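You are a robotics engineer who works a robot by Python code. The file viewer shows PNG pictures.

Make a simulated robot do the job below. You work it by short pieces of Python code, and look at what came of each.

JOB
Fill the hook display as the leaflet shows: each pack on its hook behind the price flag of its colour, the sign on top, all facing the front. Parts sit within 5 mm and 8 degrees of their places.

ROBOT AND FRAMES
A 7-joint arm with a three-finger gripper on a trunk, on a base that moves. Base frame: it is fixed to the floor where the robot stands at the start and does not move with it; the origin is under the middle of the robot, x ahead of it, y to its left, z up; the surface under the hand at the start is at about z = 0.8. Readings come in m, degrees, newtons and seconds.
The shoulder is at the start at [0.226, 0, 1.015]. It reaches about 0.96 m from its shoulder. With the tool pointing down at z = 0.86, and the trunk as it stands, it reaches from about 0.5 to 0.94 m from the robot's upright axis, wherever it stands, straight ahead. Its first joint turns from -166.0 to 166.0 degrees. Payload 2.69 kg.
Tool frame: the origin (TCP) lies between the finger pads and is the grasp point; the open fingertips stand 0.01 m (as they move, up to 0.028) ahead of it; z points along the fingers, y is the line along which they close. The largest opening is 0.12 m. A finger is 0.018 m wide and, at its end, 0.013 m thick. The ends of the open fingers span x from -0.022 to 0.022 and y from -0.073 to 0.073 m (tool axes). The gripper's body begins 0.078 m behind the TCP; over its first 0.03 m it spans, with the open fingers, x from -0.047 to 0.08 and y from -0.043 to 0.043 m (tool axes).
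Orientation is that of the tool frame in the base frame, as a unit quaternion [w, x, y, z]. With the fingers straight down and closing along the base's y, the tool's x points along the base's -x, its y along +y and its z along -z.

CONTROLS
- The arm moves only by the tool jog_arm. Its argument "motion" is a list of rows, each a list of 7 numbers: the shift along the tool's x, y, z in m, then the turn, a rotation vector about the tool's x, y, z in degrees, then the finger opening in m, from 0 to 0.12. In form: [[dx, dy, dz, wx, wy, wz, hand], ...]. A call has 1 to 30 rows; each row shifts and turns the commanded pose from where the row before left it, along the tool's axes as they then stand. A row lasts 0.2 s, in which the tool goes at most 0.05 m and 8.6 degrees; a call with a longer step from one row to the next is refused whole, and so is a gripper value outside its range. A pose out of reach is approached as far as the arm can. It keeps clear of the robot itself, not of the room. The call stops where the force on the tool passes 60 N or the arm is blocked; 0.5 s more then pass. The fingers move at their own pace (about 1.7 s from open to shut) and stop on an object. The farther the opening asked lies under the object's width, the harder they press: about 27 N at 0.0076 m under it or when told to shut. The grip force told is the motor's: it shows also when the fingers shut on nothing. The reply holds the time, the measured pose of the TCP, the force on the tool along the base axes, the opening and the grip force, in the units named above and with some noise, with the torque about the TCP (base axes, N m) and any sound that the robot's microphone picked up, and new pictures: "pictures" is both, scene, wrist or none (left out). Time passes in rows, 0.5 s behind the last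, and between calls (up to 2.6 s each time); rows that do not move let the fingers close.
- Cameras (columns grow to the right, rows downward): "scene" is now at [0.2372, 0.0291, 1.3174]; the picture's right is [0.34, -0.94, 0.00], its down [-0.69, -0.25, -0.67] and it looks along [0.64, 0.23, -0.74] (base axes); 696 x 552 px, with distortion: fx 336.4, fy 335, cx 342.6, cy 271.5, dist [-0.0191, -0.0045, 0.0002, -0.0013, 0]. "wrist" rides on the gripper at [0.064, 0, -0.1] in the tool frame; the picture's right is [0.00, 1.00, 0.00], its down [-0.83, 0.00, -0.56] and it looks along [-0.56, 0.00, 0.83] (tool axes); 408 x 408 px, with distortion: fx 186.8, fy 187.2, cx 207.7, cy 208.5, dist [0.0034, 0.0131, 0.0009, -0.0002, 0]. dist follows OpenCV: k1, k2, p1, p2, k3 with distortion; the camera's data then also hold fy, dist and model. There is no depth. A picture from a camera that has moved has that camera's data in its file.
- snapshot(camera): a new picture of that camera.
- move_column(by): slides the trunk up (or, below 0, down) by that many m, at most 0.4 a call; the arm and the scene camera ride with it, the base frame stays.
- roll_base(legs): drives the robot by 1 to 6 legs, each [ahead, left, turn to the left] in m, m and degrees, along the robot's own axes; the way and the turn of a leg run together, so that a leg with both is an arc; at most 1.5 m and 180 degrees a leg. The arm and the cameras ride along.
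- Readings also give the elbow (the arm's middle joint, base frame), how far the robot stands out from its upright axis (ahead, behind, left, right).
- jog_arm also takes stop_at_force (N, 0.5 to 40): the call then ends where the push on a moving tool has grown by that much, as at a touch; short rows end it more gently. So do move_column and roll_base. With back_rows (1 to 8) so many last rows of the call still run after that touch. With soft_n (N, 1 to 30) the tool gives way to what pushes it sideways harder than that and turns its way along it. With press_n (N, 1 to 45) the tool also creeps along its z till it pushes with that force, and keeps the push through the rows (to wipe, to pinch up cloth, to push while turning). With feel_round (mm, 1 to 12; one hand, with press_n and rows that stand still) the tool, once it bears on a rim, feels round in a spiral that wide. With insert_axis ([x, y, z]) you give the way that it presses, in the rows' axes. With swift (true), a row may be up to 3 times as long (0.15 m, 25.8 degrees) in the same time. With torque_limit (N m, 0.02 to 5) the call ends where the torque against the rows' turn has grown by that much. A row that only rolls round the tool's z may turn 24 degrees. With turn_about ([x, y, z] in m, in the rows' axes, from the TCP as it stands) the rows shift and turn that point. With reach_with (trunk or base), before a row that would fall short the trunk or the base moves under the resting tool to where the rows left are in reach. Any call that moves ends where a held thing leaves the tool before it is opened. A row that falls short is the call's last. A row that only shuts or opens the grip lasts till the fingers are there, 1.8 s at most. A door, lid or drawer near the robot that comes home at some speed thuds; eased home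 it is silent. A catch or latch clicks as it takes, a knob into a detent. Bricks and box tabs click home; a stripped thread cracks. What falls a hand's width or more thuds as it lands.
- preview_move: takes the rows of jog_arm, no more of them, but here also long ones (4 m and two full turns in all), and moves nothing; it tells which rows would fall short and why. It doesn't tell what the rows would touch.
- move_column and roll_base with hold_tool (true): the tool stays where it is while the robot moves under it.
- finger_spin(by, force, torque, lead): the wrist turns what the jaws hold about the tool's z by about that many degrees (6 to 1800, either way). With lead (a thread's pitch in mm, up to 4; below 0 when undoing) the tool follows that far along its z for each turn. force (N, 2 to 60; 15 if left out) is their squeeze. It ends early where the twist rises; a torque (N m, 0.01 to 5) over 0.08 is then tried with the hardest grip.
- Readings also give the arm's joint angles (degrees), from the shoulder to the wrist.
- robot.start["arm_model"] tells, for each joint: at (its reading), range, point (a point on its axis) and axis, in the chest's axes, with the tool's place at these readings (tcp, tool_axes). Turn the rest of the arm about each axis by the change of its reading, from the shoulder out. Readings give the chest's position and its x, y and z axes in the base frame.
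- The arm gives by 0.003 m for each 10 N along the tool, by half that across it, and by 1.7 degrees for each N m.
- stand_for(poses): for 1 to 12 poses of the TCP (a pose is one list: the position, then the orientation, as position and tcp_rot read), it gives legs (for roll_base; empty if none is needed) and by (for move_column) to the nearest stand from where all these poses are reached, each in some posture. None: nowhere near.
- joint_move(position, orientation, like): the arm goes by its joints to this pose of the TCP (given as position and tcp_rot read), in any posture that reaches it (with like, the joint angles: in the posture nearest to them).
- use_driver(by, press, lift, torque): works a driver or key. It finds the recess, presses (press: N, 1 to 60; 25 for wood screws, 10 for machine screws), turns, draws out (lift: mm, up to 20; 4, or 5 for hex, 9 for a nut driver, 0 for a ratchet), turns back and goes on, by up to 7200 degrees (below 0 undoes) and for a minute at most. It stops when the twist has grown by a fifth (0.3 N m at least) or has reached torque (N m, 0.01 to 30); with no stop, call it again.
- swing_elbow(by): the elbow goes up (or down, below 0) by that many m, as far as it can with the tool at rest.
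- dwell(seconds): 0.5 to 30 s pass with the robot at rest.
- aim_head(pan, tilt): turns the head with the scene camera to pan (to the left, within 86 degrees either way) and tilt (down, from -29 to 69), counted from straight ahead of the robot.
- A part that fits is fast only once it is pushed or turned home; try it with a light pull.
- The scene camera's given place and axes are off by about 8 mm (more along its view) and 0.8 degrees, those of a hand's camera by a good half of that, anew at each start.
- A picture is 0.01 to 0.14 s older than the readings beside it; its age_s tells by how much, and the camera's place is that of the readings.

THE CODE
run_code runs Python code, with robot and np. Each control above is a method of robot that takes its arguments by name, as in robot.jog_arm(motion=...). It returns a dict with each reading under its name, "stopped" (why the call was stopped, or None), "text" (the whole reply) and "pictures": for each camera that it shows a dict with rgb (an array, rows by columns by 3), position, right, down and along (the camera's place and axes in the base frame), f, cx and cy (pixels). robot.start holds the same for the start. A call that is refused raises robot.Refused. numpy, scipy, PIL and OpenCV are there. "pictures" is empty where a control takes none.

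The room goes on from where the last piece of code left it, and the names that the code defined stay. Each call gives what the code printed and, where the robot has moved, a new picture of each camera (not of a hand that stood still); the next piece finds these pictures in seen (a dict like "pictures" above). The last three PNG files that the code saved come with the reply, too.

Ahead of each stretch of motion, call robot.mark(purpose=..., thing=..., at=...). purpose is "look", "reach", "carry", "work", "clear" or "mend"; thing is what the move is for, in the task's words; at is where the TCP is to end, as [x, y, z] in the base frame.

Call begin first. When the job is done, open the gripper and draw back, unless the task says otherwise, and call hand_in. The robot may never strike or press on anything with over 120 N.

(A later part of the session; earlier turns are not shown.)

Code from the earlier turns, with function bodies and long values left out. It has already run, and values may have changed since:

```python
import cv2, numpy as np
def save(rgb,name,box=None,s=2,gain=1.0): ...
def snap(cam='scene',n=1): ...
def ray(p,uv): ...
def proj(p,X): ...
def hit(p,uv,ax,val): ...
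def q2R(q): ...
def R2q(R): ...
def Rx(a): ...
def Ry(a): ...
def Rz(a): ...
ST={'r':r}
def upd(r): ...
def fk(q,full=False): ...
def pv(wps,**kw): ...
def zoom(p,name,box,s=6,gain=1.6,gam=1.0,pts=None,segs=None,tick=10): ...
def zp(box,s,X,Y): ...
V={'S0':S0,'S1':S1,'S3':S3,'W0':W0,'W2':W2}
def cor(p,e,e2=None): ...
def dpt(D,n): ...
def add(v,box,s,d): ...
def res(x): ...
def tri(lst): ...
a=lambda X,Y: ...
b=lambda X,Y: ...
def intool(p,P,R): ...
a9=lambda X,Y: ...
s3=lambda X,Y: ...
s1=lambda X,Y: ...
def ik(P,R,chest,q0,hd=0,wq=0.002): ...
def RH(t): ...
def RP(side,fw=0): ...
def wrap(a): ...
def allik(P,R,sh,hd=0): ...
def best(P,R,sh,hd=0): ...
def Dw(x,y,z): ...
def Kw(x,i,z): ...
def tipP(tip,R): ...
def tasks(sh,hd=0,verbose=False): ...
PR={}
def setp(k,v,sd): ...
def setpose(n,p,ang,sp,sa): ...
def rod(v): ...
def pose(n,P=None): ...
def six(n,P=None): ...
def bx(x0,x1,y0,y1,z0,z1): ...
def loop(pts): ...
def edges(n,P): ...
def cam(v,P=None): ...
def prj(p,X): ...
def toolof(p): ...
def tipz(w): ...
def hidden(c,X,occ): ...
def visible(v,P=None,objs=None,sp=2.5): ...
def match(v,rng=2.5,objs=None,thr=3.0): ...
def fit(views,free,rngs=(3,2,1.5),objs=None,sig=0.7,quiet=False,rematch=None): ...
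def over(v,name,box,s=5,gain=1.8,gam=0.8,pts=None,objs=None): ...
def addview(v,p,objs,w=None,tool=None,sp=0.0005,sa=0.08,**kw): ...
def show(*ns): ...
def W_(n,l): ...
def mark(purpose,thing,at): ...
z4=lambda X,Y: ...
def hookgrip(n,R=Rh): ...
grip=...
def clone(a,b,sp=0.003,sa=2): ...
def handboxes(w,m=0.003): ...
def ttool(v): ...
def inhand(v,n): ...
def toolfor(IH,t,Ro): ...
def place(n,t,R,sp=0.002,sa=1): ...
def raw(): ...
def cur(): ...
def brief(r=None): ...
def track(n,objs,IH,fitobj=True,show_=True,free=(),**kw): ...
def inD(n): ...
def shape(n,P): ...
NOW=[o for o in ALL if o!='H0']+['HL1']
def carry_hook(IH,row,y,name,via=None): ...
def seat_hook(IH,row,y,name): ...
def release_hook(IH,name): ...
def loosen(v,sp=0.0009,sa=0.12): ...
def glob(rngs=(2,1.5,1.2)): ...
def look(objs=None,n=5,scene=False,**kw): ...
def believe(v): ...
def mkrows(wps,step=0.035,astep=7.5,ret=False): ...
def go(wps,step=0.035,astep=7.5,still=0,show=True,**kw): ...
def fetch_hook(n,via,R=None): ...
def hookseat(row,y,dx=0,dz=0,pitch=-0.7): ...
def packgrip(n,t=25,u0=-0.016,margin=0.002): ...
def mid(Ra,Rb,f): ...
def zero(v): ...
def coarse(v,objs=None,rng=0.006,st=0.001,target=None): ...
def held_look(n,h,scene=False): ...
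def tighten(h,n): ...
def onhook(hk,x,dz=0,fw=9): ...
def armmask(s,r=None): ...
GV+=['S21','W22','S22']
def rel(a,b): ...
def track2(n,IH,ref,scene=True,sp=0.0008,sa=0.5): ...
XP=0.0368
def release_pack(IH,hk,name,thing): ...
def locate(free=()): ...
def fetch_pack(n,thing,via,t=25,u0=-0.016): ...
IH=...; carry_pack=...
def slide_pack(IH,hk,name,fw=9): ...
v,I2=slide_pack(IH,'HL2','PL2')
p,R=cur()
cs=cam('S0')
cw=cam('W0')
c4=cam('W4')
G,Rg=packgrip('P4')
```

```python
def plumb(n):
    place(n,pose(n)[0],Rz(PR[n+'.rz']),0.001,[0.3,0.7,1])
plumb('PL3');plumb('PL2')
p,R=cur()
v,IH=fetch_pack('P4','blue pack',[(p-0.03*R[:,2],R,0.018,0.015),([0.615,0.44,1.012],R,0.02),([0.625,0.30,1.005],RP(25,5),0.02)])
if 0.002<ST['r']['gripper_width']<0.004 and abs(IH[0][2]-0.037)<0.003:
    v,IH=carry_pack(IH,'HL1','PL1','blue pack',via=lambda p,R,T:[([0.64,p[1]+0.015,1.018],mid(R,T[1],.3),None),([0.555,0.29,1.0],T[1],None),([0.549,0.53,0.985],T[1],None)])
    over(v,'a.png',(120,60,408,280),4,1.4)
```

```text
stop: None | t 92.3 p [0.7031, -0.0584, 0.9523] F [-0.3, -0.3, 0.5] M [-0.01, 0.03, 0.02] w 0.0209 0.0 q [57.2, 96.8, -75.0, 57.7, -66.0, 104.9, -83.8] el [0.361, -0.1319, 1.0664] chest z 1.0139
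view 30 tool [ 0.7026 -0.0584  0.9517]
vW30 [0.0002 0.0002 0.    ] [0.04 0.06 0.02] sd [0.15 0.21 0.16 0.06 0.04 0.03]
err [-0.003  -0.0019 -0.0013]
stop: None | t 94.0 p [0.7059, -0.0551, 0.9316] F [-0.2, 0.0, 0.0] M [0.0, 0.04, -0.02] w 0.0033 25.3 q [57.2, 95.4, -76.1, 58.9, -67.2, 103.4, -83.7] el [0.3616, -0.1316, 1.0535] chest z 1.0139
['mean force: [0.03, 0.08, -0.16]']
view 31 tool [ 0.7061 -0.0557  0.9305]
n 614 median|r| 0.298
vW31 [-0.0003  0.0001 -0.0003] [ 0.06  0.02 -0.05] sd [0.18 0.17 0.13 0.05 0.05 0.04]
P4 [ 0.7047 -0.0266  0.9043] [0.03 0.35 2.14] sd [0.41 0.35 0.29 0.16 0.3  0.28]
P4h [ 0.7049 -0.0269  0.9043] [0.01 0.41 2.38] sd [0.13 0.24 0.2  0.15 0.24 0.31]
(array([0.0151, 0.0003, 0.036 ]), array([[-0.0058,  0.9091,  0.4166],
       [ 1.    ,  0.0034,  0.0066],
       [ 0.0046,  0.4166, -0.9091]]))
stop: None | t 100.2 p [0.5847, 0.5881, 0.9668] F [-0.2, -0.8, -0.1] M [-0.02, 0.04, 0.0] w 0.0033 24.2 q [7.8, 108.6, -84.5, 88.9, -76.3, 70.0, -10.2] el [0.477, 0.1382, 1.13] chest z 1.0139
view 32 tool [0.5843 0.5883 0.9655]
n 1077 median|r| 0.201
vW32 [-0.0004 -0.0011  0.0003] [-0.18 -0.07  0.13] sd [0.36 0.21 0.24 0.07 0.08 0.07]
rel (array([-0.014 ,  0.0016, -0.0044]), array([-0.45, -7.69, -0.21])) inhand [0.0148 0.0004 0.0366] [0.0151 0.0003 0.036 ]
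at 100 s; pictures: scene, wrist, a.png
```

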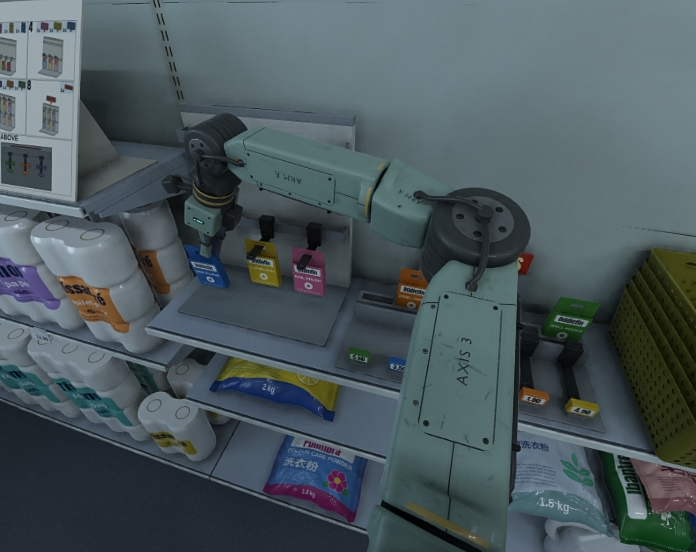

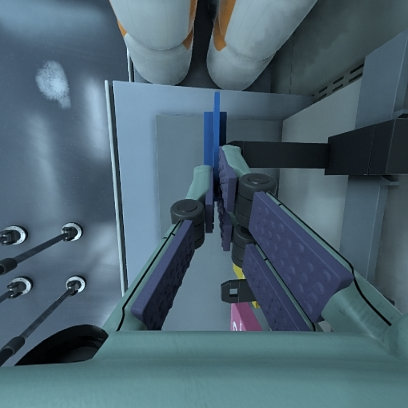

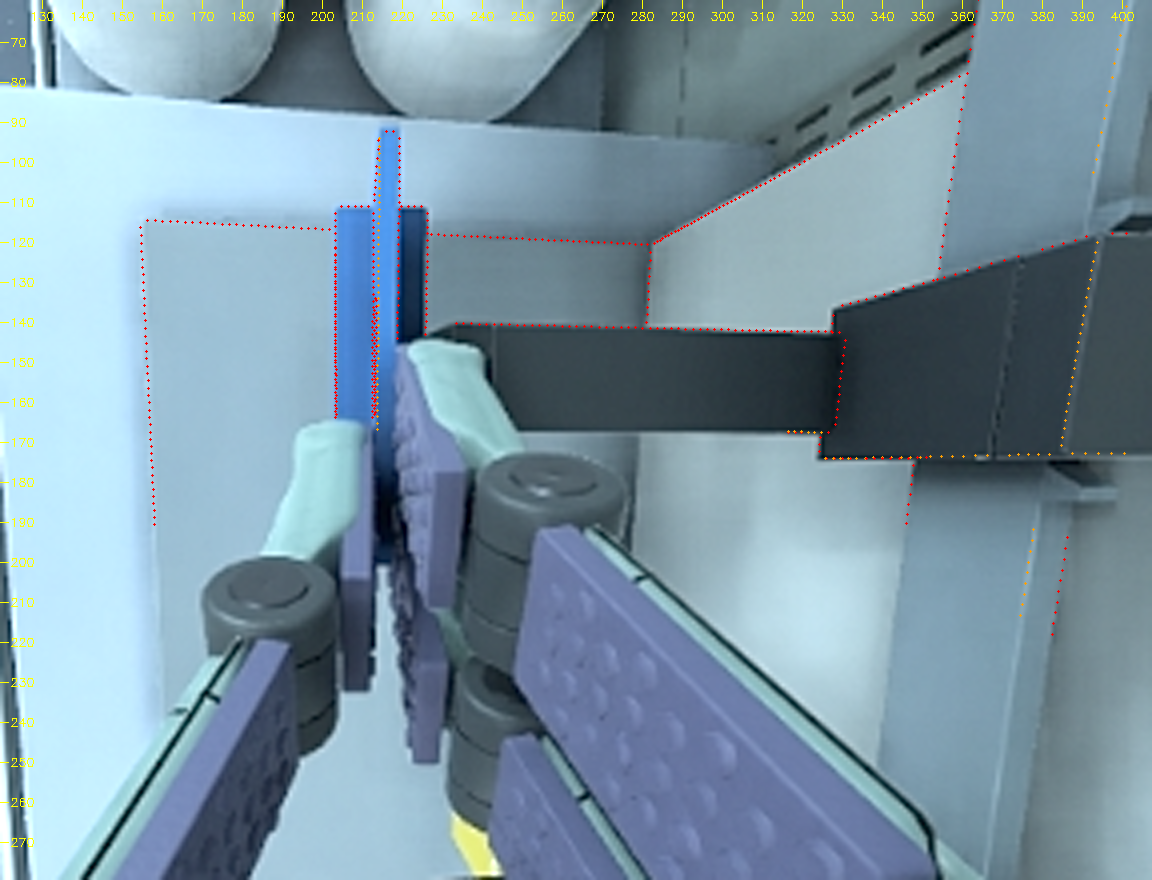

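```python
GV+=['W23','W27','W28','W32','S32','W30'];glob();print(inD('HL1'),inD('HL2'),inD('HL3'));show('cW','vW32');print(rel('PL1a','HL1'),rel('PL3','HL3'),rel('PL2','HL2'))
believe('W32');IH=((IH[0]+inhand('W32','PL1a')[0])/2,IH[1])
def slide_pack(IH,hk,name,fw=9):
    A=toolfor(IH,*onhook(hk,-0.012,0.0003,fw));B=toolfor(IH,*onhook(hk,0.004,0.0003,fw));Cc=toolfor(IH,*onhook(hk,XP,-0.0005,fw))
    p,R=cur();o=lambda T:T[0]+T[1]@IH[0]-R@IH[0]
    go([(o(A),None,None,0.003),(o(B),None,None,0.005),(o(Cc),None,None,0.006)],stop_at_force=4)
    return track2(name+'b',IH,hk)
v,I2=slide_pack(IH,'HL1','PL1')
if abs(rel('PL1b','HL1')[0][0]-XP-0.0005)<0.002 and not ST['r']['stopped']: v=release_pack(I2,'HL1','PL1','blue pack');plumb('PL1')
```

```text
n 18226 median|r| 0.157
(array([-0.1102,  0.1052,  0.1353]), array([ 0.18, -1.48, -0.07])) (array([-0.1106,  0.0007,  0.1358]), array([ 0.02, -1.12,  0.04])) (array([-0.1109, -0.1048,  0.1361]), array([ 0.03, -1.04, -0.1 ]))
cW [-0.0052  0.0049  0.0093] [ 0.04 -0.02 -0.  ] sd [0.27 0.27 0.33 0.04 0.04 0.04]
vW32 [-0.0003 -0.0006  0.0001] [-0.11 -0.08  0.09] sd [0.46 0.41 0.33 0.08 0.09 0.07]
(array([-0.0139,  0.0017, -0.0046]), array([-0.58, -7.58, -0.18])) (array([ 0.0353,  0.0003, -0.0036]), array([-0.05,  0.67, -0.19])) (array([ 0.0375, -0.0003, -0.0039]), array([-0.01,  0.16,  0.29]))
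stop: None | t 103.2 p [0.6335, 0.5888, 0.9705] F [1.0, 0.8, 0.4] M [-0.01, 0.04, -0.02] w 0.0033 24.1 q [5.0, 107.0, -85.0, 78.5, -75.5, 72.0, -18.4] el [0.4834, 0.1565, 1.1209] chest z 1.0139
view 33 tool [0.6343 0.5884 0.9691]
n 1167 median|r| 0.17
vW33 [-0.0012 -0.0011 -0.0007] [-0.13 -0.07 -0.01] sd [0.22 0.17 0.19 0.06 0.06 0.05]
rel (array([ 0.035 ,  0.0002, -0.0016]), array([-0.5 , -7.55, -0.23])) inhand [0.0147 0.0002 0.0364] [0.0148 0.0003 0.0364]
at 103 s; pictures: scene, wrist
```

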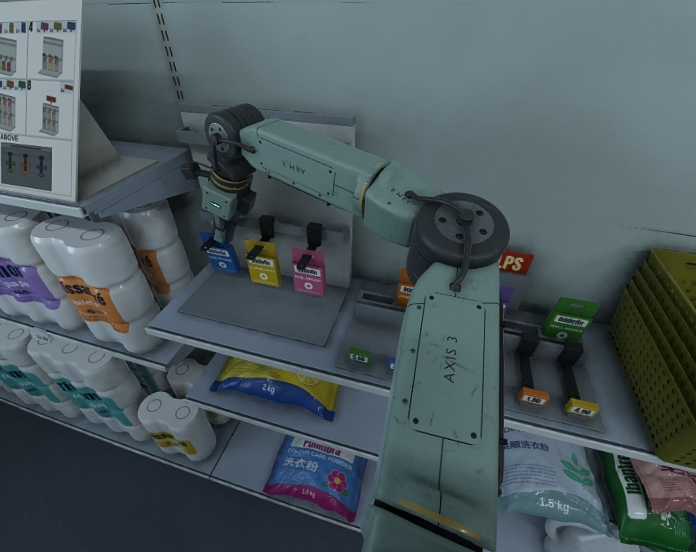

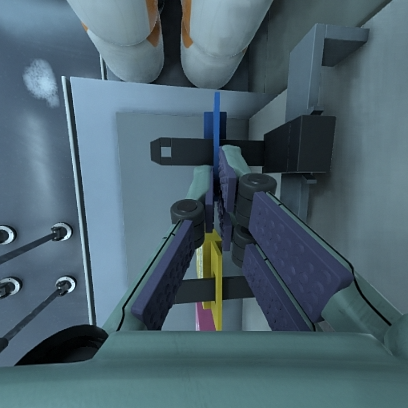

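```python
p,R=cur();go([(p+[0.002,0,-0.0012],None,None)],show=False)
v=release_pack(I2,'HL1','PL1','blue pack');plumb('PL1')
def flaggrip(n,t):
    R=RP(t);tip=W_(n,[0,0,0.0035+0.022*abs(np.sin(np.radians(t)))]);return tip-0.027*R[:,2],R
def reach_flag(n,thing,via,t):
    G,Rg=flaggrip(n,t);mark('reach',thing,G)
    go(via+[(G+[0,0.005,0.05],Rg,0.028),(G+[0,0,0.026],Rg,0.028,0.012)])
    v=locate([n]);G,Rg=flaggrip(n,t);print('err',cur()[0]-G-[0,0,0.026]);return v
if abs(rel('PL1','HL1')[0][0]-XP)<0.003:
    p,R=cur()
    v=reach_flag('F3','pink price flag',[(p-0.03*R[:,2],R,0.018,0.015),([0.60,0.55,1.012],R,0.028),([0.55,0.33,0.985],RP(20,4),0.028)],15)
    over(v,'a.png',(0,0,408,340),4,1.4)
```

```text
stop: None | t 104.6 p [0.6355, 0.59, 0.9697] F [0.0, -0.8, -0.3] M [0.01, -0.01, -0.03] w 0.0179 0.0 q [5.0, 106.9, -85.1, 78.2, -75.5, 72.0, -18.8] el [0.484, 0.1531, 1.1212] chest z 1.0139
['mean force: [-0.02, -0.08, -0.31]']
view 34 tool [0.6356 0.5889 0.9695]
n 1344 median|r| 0.173
(array([ 0.0375,  0.0001, -0.0037]), array([-0.81,  0.9 ,  0.11]))
stop: None | t 110.0 p [0.5362, 0.0313, 0.8814] F [0.0, 0.7, -0.1] M [0.0, -0.03, 0.0] w 0.0279 0.0 q [80.5, 90.2, -75.6, 114.5, -71.0, 94.5, -55.4] el [0.2331, -0.1991, 1.0278] chest z 1.0139
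view 35 tool [0.5362 0.0329 0.8817]
vW35 [-0.001   0.0002  0.0007] [ 0.07 -0.02 -0.1 ] sd [0.23 0.26 0.13 0.06 0.08 0.04]
F3 [0.5345 0.0409 0.8201] [-0.01 -0.03  2.38] sd [0.12 0.26 1.62 0.3  0.27 0.55]
err [ 0.0003 -0.0013 -0.0003]
at 110 s; pictures: scene, wrist, a.png
```

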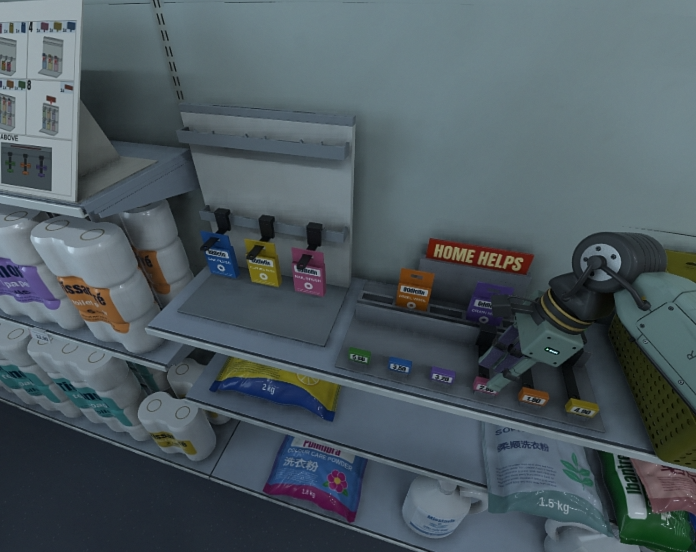

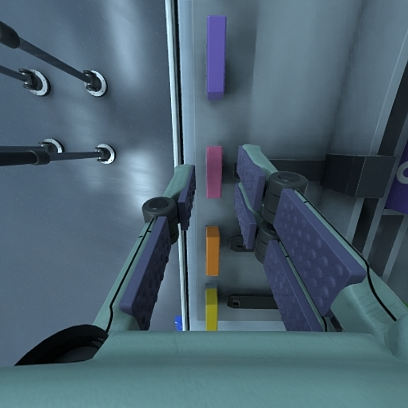

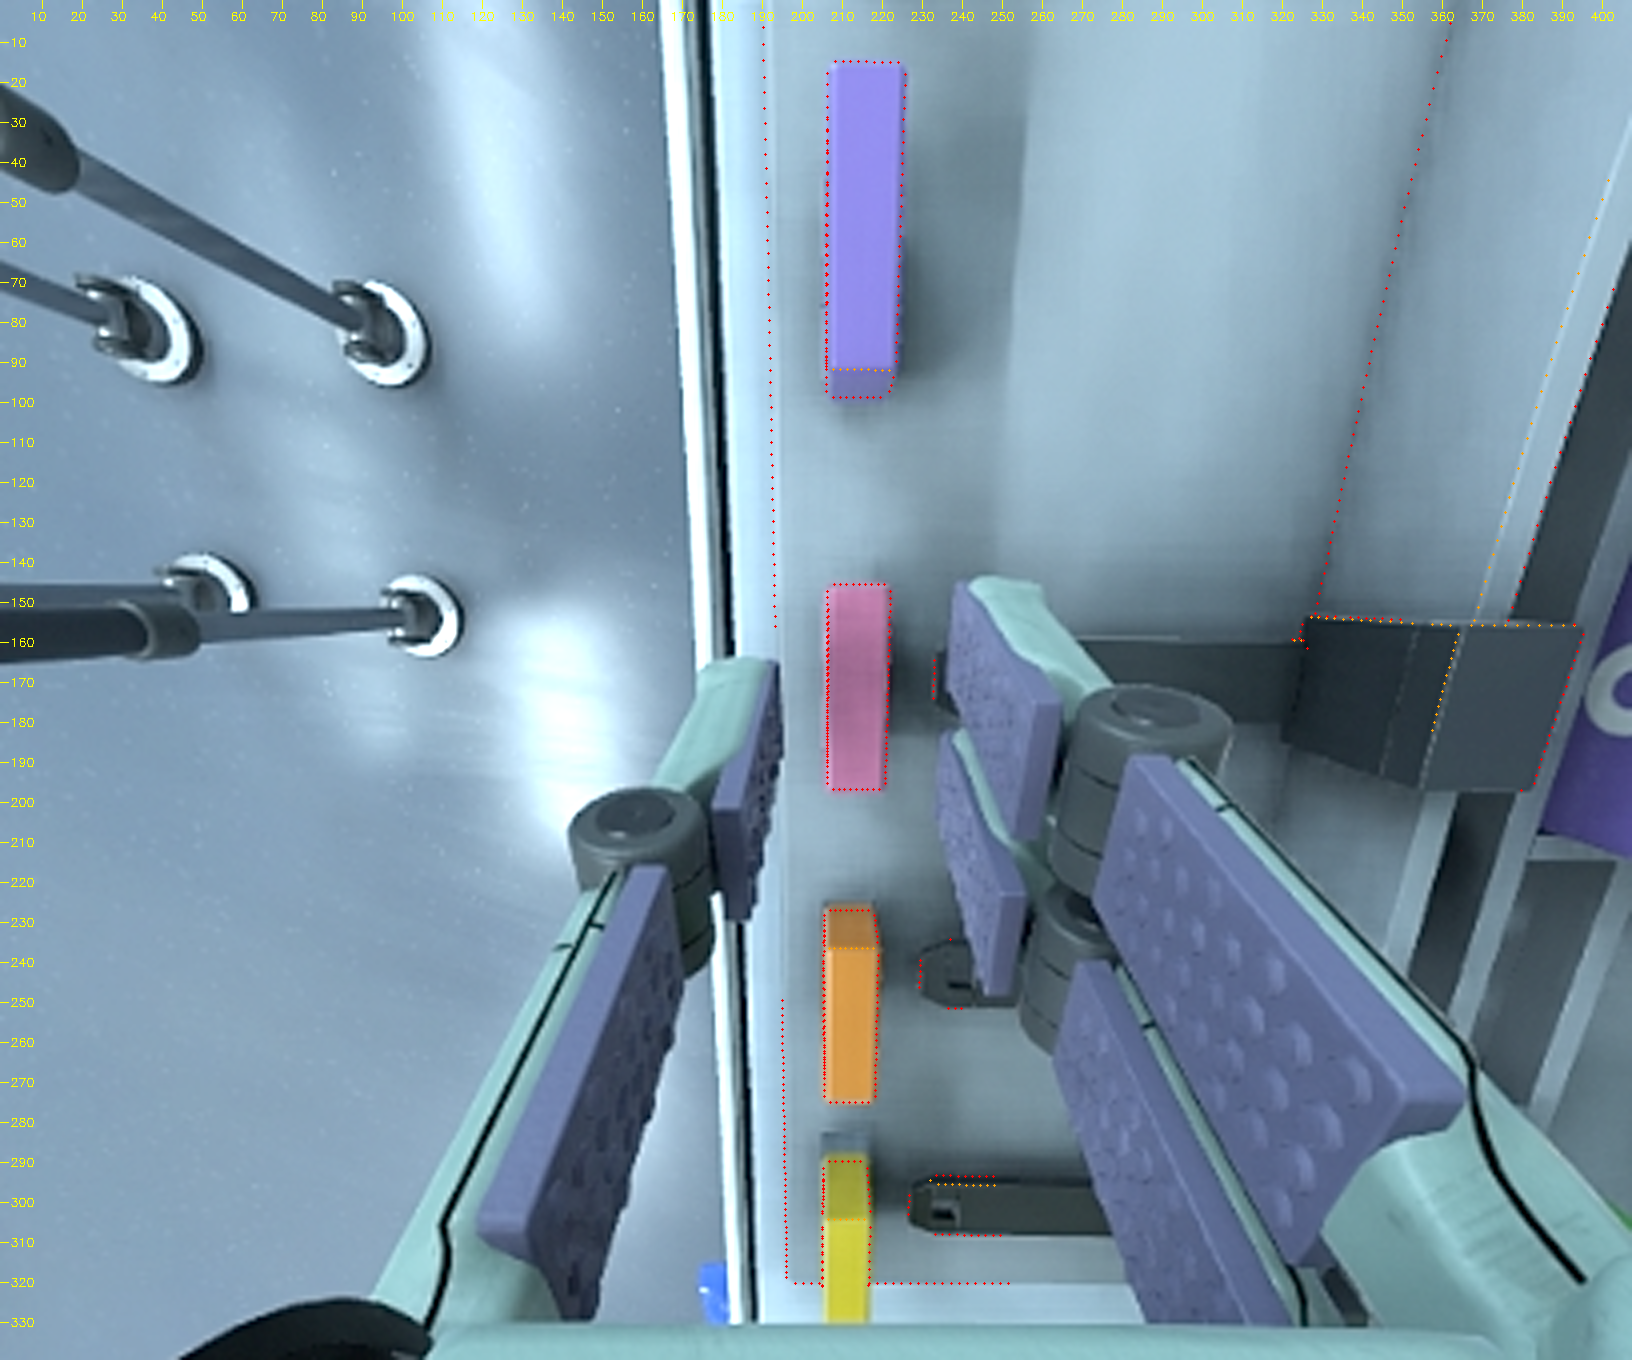

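```python
setp('fh',.0222,.001);setp('fl0',.003,.001);setp('fl1',.0192,.001)
for i in range(6): setp('F%d.z'%i,0.8192,0.001)
GV+=['W35'];glob();show('F0','F1','F2','F3','F4','F5','fh','fl0','fl1','fw','ft','vW35');believe('W35')
def grab_flag(n,thing,t):
    G,Rg=flaggrip(n,t);mark('reach',thing,G)
    go([(G,Rg,0.022,0.009)]);grip(0.004,1)
    h=n+'h';NOW.remove(n);clone(n,h,0.001,1.0);tighten(h,n)
    v=look(NOW+[h],hm=0.0)
    coarse(v,NOW,0.004);fit([v],['v'+v+'.'],rngs=(2,1.5),objs=NOW,quiet=True)
    fit([v],['v'+v+'.',h+'.'],rngs=(2,1.5,1.5));believe(v);show('v'+v,n,h)
    IH=inhand(v,h);print(IH);return v,IH
v,IH=grab_flag('F3','pink price flag',15)
over(v,'a.png',(160,110,280,240),8,1.4)
```

```text
n 18719 median|r| 0.16
F0 [0.5254 0.2624 0.8198] [-0.    0.32  2.34] sd [0.24 0.23 0.22 0.26 0.12 0.1 ]
F1 [0.5284 0.1887 0.8198] [-0.06 -0.13  2.48] sd [0.25 0.23 0.2  0.19 0.11 0.1 ]
F2 [0.5313 0.1148 0.8198] [-0.09 -0.5   2.25] sd [0.26 0.25 0.21 0.23 0.14 0.13]
F3 [0.5343 0.0408 0.8198] [-0.03 -0.16  2.27] sd [0.29 0.28 0.22 0.23 0.17 0.15]
F4 [ 0.5371 -0.0333  0.82  ] [ 0.06 -0.22  2.45] sd [0.34 0.32 0.24 0.27 0.26 0.34]
F5 [ 0.54   -0.1072  0.8198] [ 0.02 -0.2   2.64] sd [0.37 0.36 0.25 0.27 0.26 0.4 ]
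fh 0.0221; fl0 0.002; fl1 0.0187; fw 0.0396; ft 0.0117; vW35 [-0.0008  0.0002  0.0005] [ 0.05 -0.06 -0.16] sd [0.39 0.37 0.3  0.07 0.09 0.05]
stop: None | t 110.8 p [0.5324, 0.034, 0.8556] F [0.0, 0.6, 0.4] M [0.03, 0.0, -0.01] w 0.022 0.0 q [81.3, 88.3, -78.2, 116.0, -73.6, 92.8, -55.5] el [0.2255, -0.2014, 1.0117] chest z 1.0139
stop: None | t 111.9 p [0.5334, 0.0352, 0.8572] F [1.9, -1.3, 0.4] M [-0.02, -0.1, -0.01] w 0.0122 19.8 q [81.0, 88.5, -78.3, 115.9, -73.6, 92.9, -55.3] el [0.2276, -0.1986, 1.0119] chest z 1.0139
['mean force: [0.93, -0.24, 0.02]']
view 36 tool [0.5354 0.0346 0.8562]
n 285 median|r| 0.346
vW36 [-0.0018 -0.0001  0.0005] [ 0.01 -0.12 -0.18] sd [0.2  0.28 0.17 0.1  0.08 0.05]
F3 [0.5343 0.0408 0.8198] [-0.03 -0.16  2.27] sd [0.29 0.28 0.22 0.23 0.17 0.15]
F3h [0.534  0.0412 0.8198] [-0.02 -0.27  1.94] sd [0.25 0.19 0.2  0.15 0.62 0.54]
(array([-0.0028,  0.0011,  0.0364]), array([[-0.0088,  0.9662,  0.2577],
       [ 0.9999,  0.0111, -0.0075],
       [-0.0101,  0.2576, -0.9662]]))
at 112 s; pictures: scene, wrist, a.png
```

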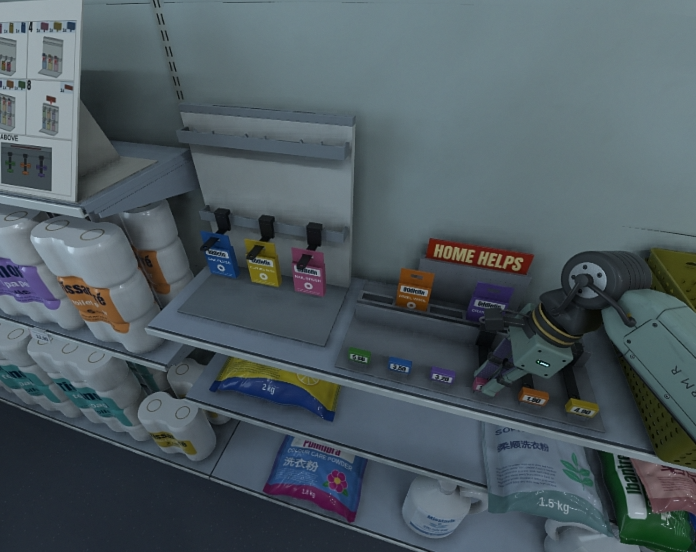

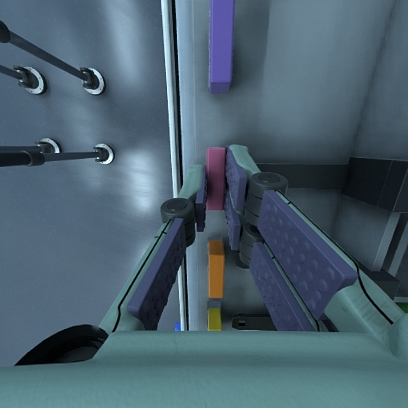

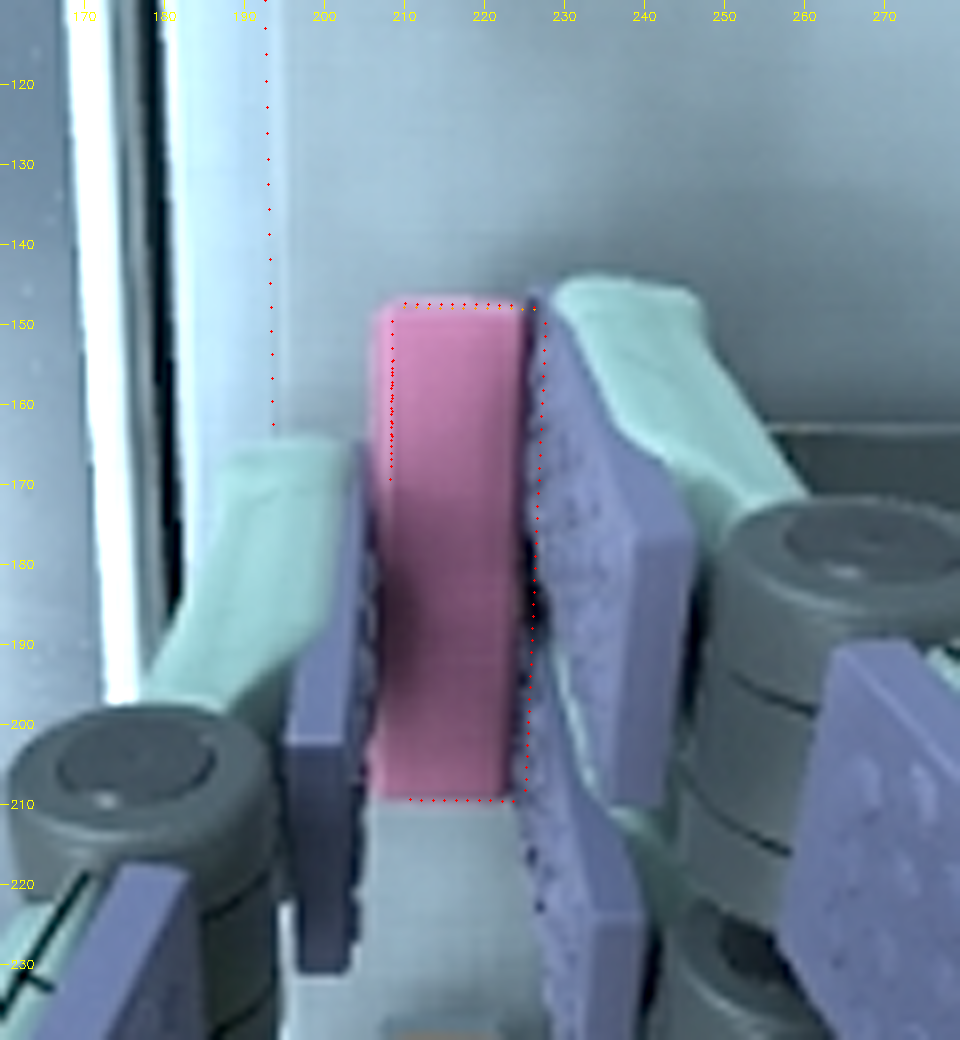

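```python
def squareIH(IH,y=0.0):
    t,R=IH;t=t.copy();t[1]=y;a=np.cross(R[:,0],[0,1,0]);return t,rod(a)@R
def refit_flag(v,h,n,IH):
    IH=squareIH(IH);p,R=ttool(v);place(h,p+R@IH[0],R@IH[1],0.0005,0.3);tighten(h,n)
    fit([v],['v'+v+'.',h+'.'],rngs=(1.5,1.2));believe(v);show('v'+v,h);IH=inhand(v,h);print(IH);return IH
IH=refit_flag(v,'F3h','F3',IH)
HOLE=np.array([0.0014,0,0])
def onhole(hk,dz):
    t,R=pose(hk);Rf=Rz(PR[hk+'.rz'])@Ry(-1.2);return t+R@HOLE+Rf@np.array([0,0,dz]),Rf
def carry_flag(IH,hk,name,thing,via):
    p,R=cur();T=toolfor(IH,*onhole(hk,0.020));mark('carry',thing,toolfor(IH,*onhole(hk,0))[0])
    go([(p+[0,0,0.025],R,None,0.009)]+via(p,R,T)+[(T[0]+[-0.012,-0.015,0.015],T[1],None),(T[0]+[0,0,0.006],T[1],None,0.008),(T[0],T[1],None,0.003)],still=1)
    v,I2=track2(name+'a',IH,hk,sp=0.0004,sa=0.3);return v,I2
v,I2=carry_flag(IH,'HL3','FL3','pink price flag',lambda p,R,T:[(p+[0.005,0.03,0.07],R,None),(T[0]+[-0.035,-0.1,0.015],T[1],None)])
over(v,'a.png',(140,100,380,260),6,1.4);over('S'+v[1:],'b.png',(275,225,335,285),14,1.6);zoom(V['S'+v[1:]],'c.png',(275,225,335,285),14,1.8)
```

```text
n 287 median|r| 0.343
vW36 [-0.0019 -0.0001  0.0005] [ 0.01 -0.11 -0.18] sd [0.2  0.28 0.16 0.1  0.08 0.05]
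F3h [0.5331 0.0412 0.8198] [-0.02  0.18  2.57] sd [0.15 0.19 0.2  0.15 0.28 0.28]
(array([-0.0028,  0.0002,  0.0364]), array([[-0.0002,  0.9663,  0.2574],
       [ 1.    ,  0.    ,  0.0005],
       [ 0.0005,  0.2574, -0.9663]]))
stop: None | t 116.5 p [0.6125, 0.3976, 1.0014] F [0.2, 0.1, -0.1] M [0.0, 0.0, 0.0] w 0.0122 20.1 q [27.1, 108.0, -75.2, 91.4, -66.6, 89.4, -22.3] el [0.454, 0.0273, 1.1343] chest z 1.014
view 37 tool [0.613  0.3982 0.9999]
n 1438 median|r| 0.194
vW37 [-0.0006 -0.     -0.0017] [-0.06 -0.1   0.12] sd [0.21 0.27 0.18 0.08 0.05 0.04]
rel (array([ 0.004 , -0.0013,  0.0216]), array([-0.22, -0.21, -0.22])) inhand [-0.0028 -0.0001  0.0363] [-0.0028  0.0002  0.0364]
at 117 s; pictures: scene, wrist, a.png, b.png, c.png
```

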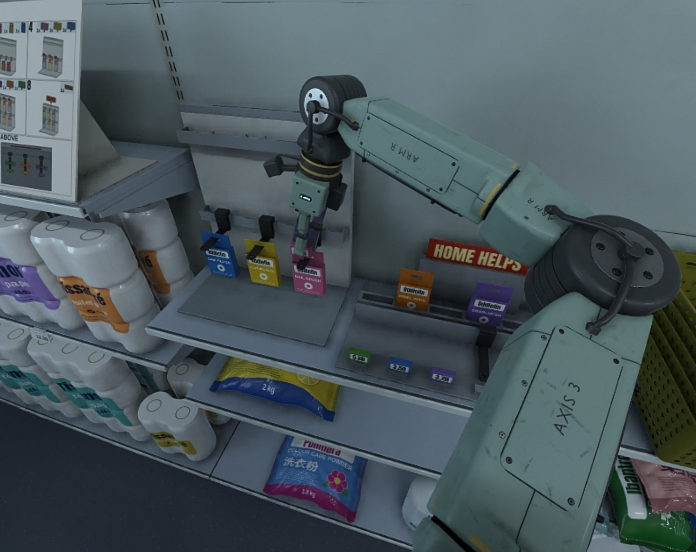

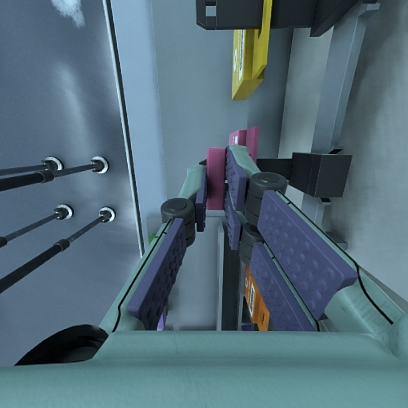

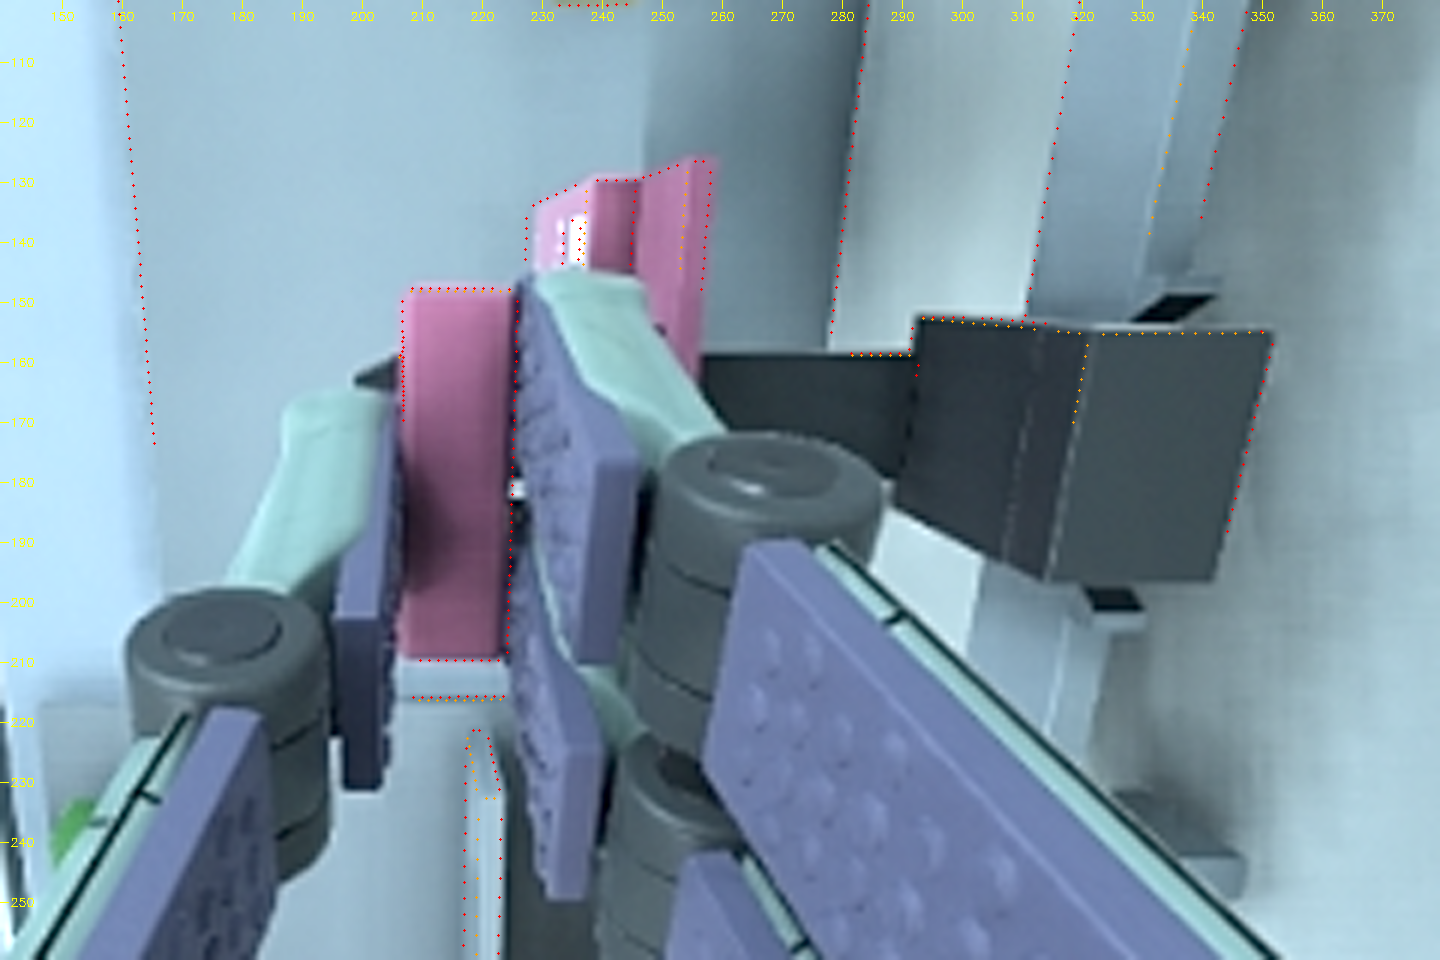

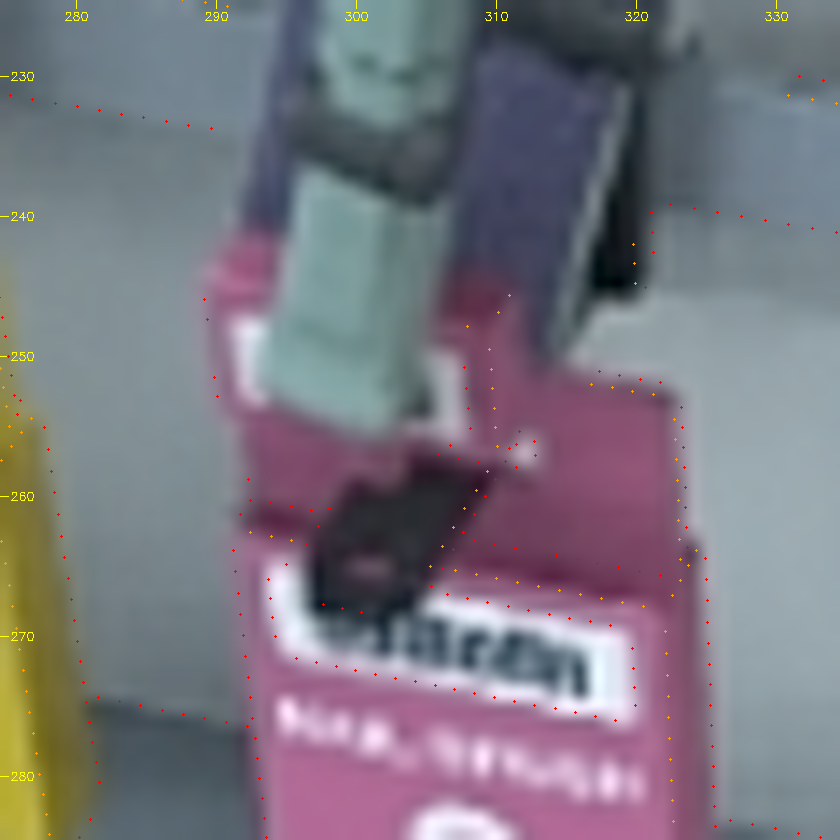

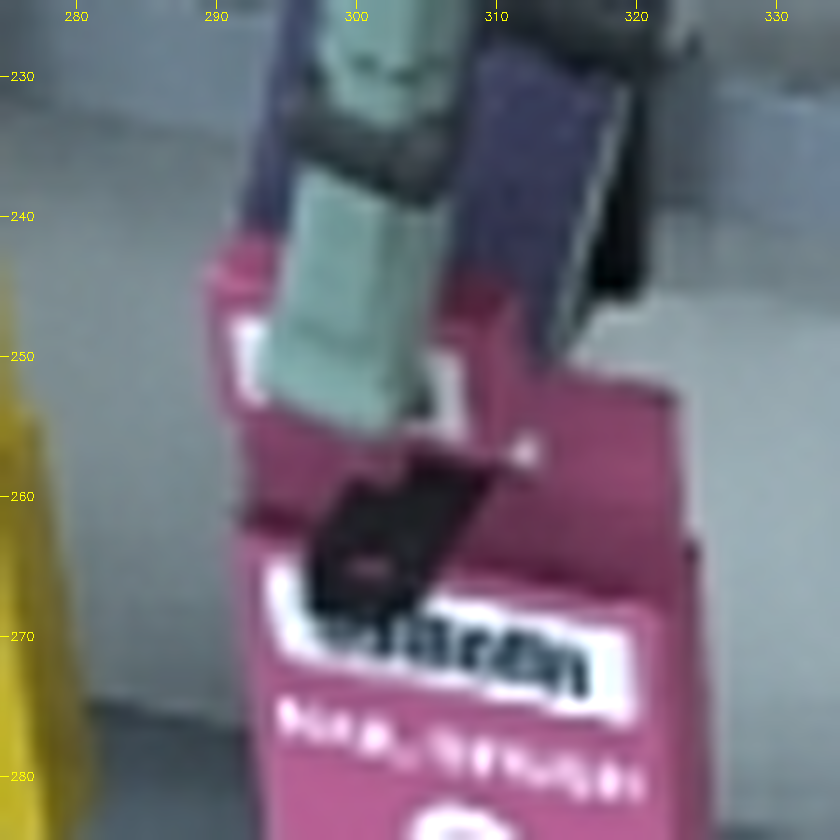

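```python
cl=intool(cam('W23'),*pose('HL3'));print([hit(cl,zp((120,60),4,*xy),2,0) for xy in[(182,352),(226,352),(182,393),(226,393)]])
cl=intool(cam('W29'),*pose('HL2'));print([hit(cl,zp((120,60),4,*xy),2,0) for xy in[(142,327),(187,328),(142,369),(187,370)]])
def nudge(IH,hk,dz,gain=1.0,step=0.003,**kw):
    p,R=cur();d=onhole(hk,dz)[0]-(p+R@IH[0]);d[:2]*=gain;print('move',d*1000)
    return go([(p+d,None,None,step)],**kw)
nudge(I2,'HL3',0.0135)
v,I2=track2('FL3b',I2,'HL3',sp=0.0003,sa=0.3)
```

```text
[array([-0.0022,  0.003 ,  0.    ]), array([0.0051, 0.0031, 0.    ]), array([-0.0024, -0.0036,  0.    ]), array([ 0.0048, -0.0035,  0.    ])]
[array([-0.003,  0.003,  0.   ]), array([0.0041, 0.0031, 0.    ]), array([-0.0033, -0.0035,  0.    ]), array([ 0.0039, -0.0035,  0.    ])]
move [-2.5595  1.2183 -8.1197]
stop: None | t 117.4 p [0.6091, 0.4005, 0.9931] F [-0.6, 0.9, 0.0] M [0.0, -0.02, -0.01] w 0.0122 19.8 q [27.4, 107.4, -75.6, 92.7, -67.0, 88.6, -21.6] el [0.4565, 0.024, 1.1283] chest z 1.014
view 38 tool [0.6099 0.3999 0.9929]
n 1466 median|r| 0.198
vW38 [-0.0011 -0.0001 -0.0006] [-0.09 -0.03  0.03] sd [0.19 0.25 0.16 0.08 0.05 0.04]
rel (array([0.0005, 0.0001, 0.0136]), array([-0.22, -0.19, -0.23])) inhand [-0.0028 -0.0001  0.0363] [-0.0028 -0.0001  0.0363]
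at 117 s; pictures: scene, wrist
```

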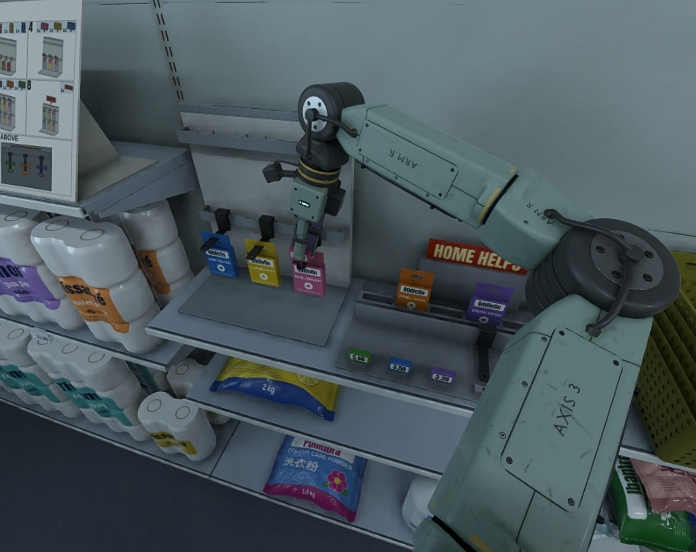

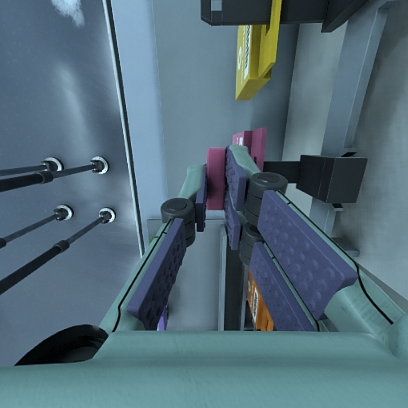

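```python
HOLE=np.array([0.0011,-0.0001,0])
nudge(I2,'HL3',-0.001,gain=0.7,step=0.0015,stop_at_force=4)
v,I3=track2('FL3c',I2,'HL3',sp=0.0003,sa=0.3)
zoom(V['S'+v[1:]],'c.png',(275,225,335,285),12,1.8)
```

```text
move [  0.6296  -0.1357 -14.5979]
stop: None | t 119.9 p [0.6105, 0.4, 0.979] F [1.8, 1.3, 1.6] M [0.0, -0.05, 0.03] w 0.0118 19.9 q [27.8, 106.4, -76.6, 94.0, -68.1, 87.3, -21.4] el [0.4609, 0.0209, 1.1224] chest z 1.014
['heard: snap']
view 39 tool [0.6098 0.3984 0.9781]
n 1448 median|r| 0.209
vW39 [-0.0002 -0.0008 -0.0015] [-0.06 -0.07  0.16] sd [0.17 0.22 0.14 0.07 0.04 0.04]
rel (array([ 0.001 , -0.0003, -0.0007]), array([-0.25, -0.26, -0.08])) inhand [-0.0028 -0.0001  0.0363] [-0.0028 -0.0001  0.0363]
at 120 s; pictures: scene, wrist, c.png
```

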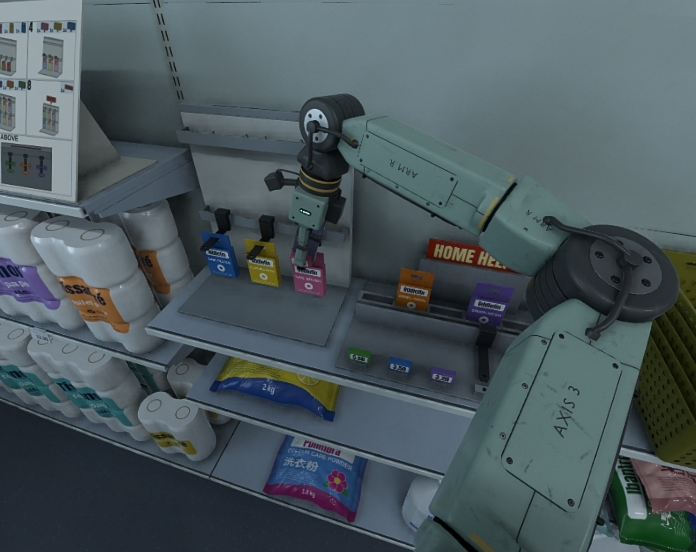

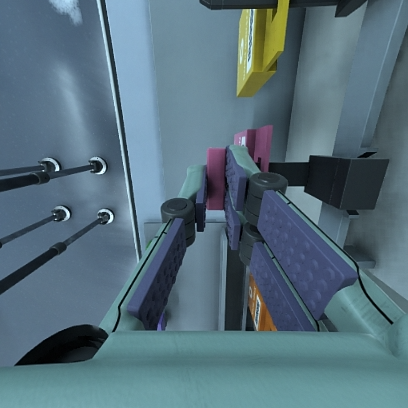

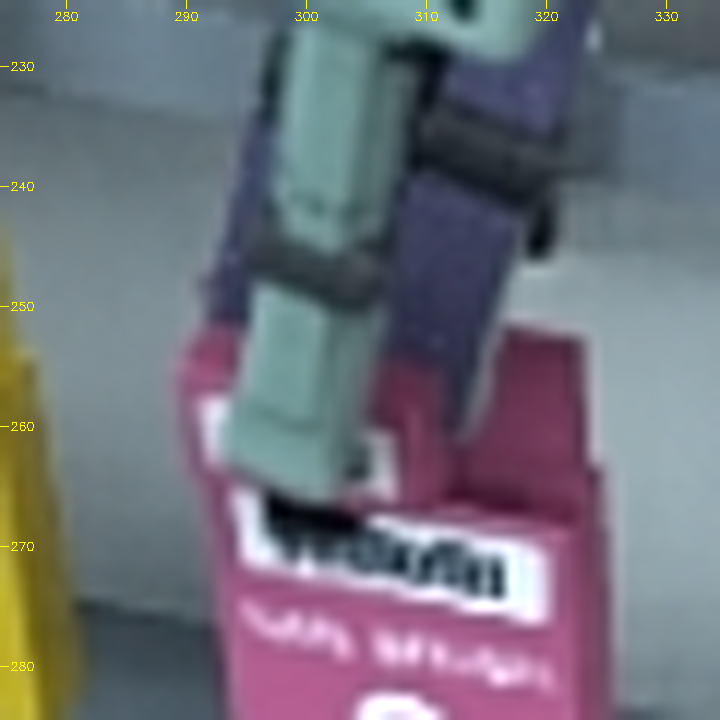

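```python
def pulltest(thing):
    p,R=cur();mark('work',thing,p)
    r=go([(p+[0,0,0.003],None,None,0.0015)],still=4)
    s=snap('scene',3);w=snap('wrist',3)
    return p,s,w
p,s_,w_=pulltest('pink price flag')
a=np.hstack([V['S39']['rgb'][245:285,285:330],s_['rgb'][245:285,285:330]]);save(a,'a.png',None,14,2.2)
a=np.hstack([V['W39']['rgb'][120:230,180:380],w_['rgb'][120:230,180:380]]);save(a,'b.png',None,4,1.6)
```

```text
stop: None | t 121.1 p [0.61, 0.4, 0.9806] F [-0.1, -0.4, -1.4] M [-0.03, 0.09, -0.02] w 0.0118 19.8 q [27.7, 106.5, -76.5, 93.6, -67.8, 87.7, -21.5] el [0.4585, 0.0213, 1.1223] chest z 1.014
['mean force: [-0.45, 0.43, -1.02]']
at 121 s; pictures: scene, wrist, a.png, b.png
```

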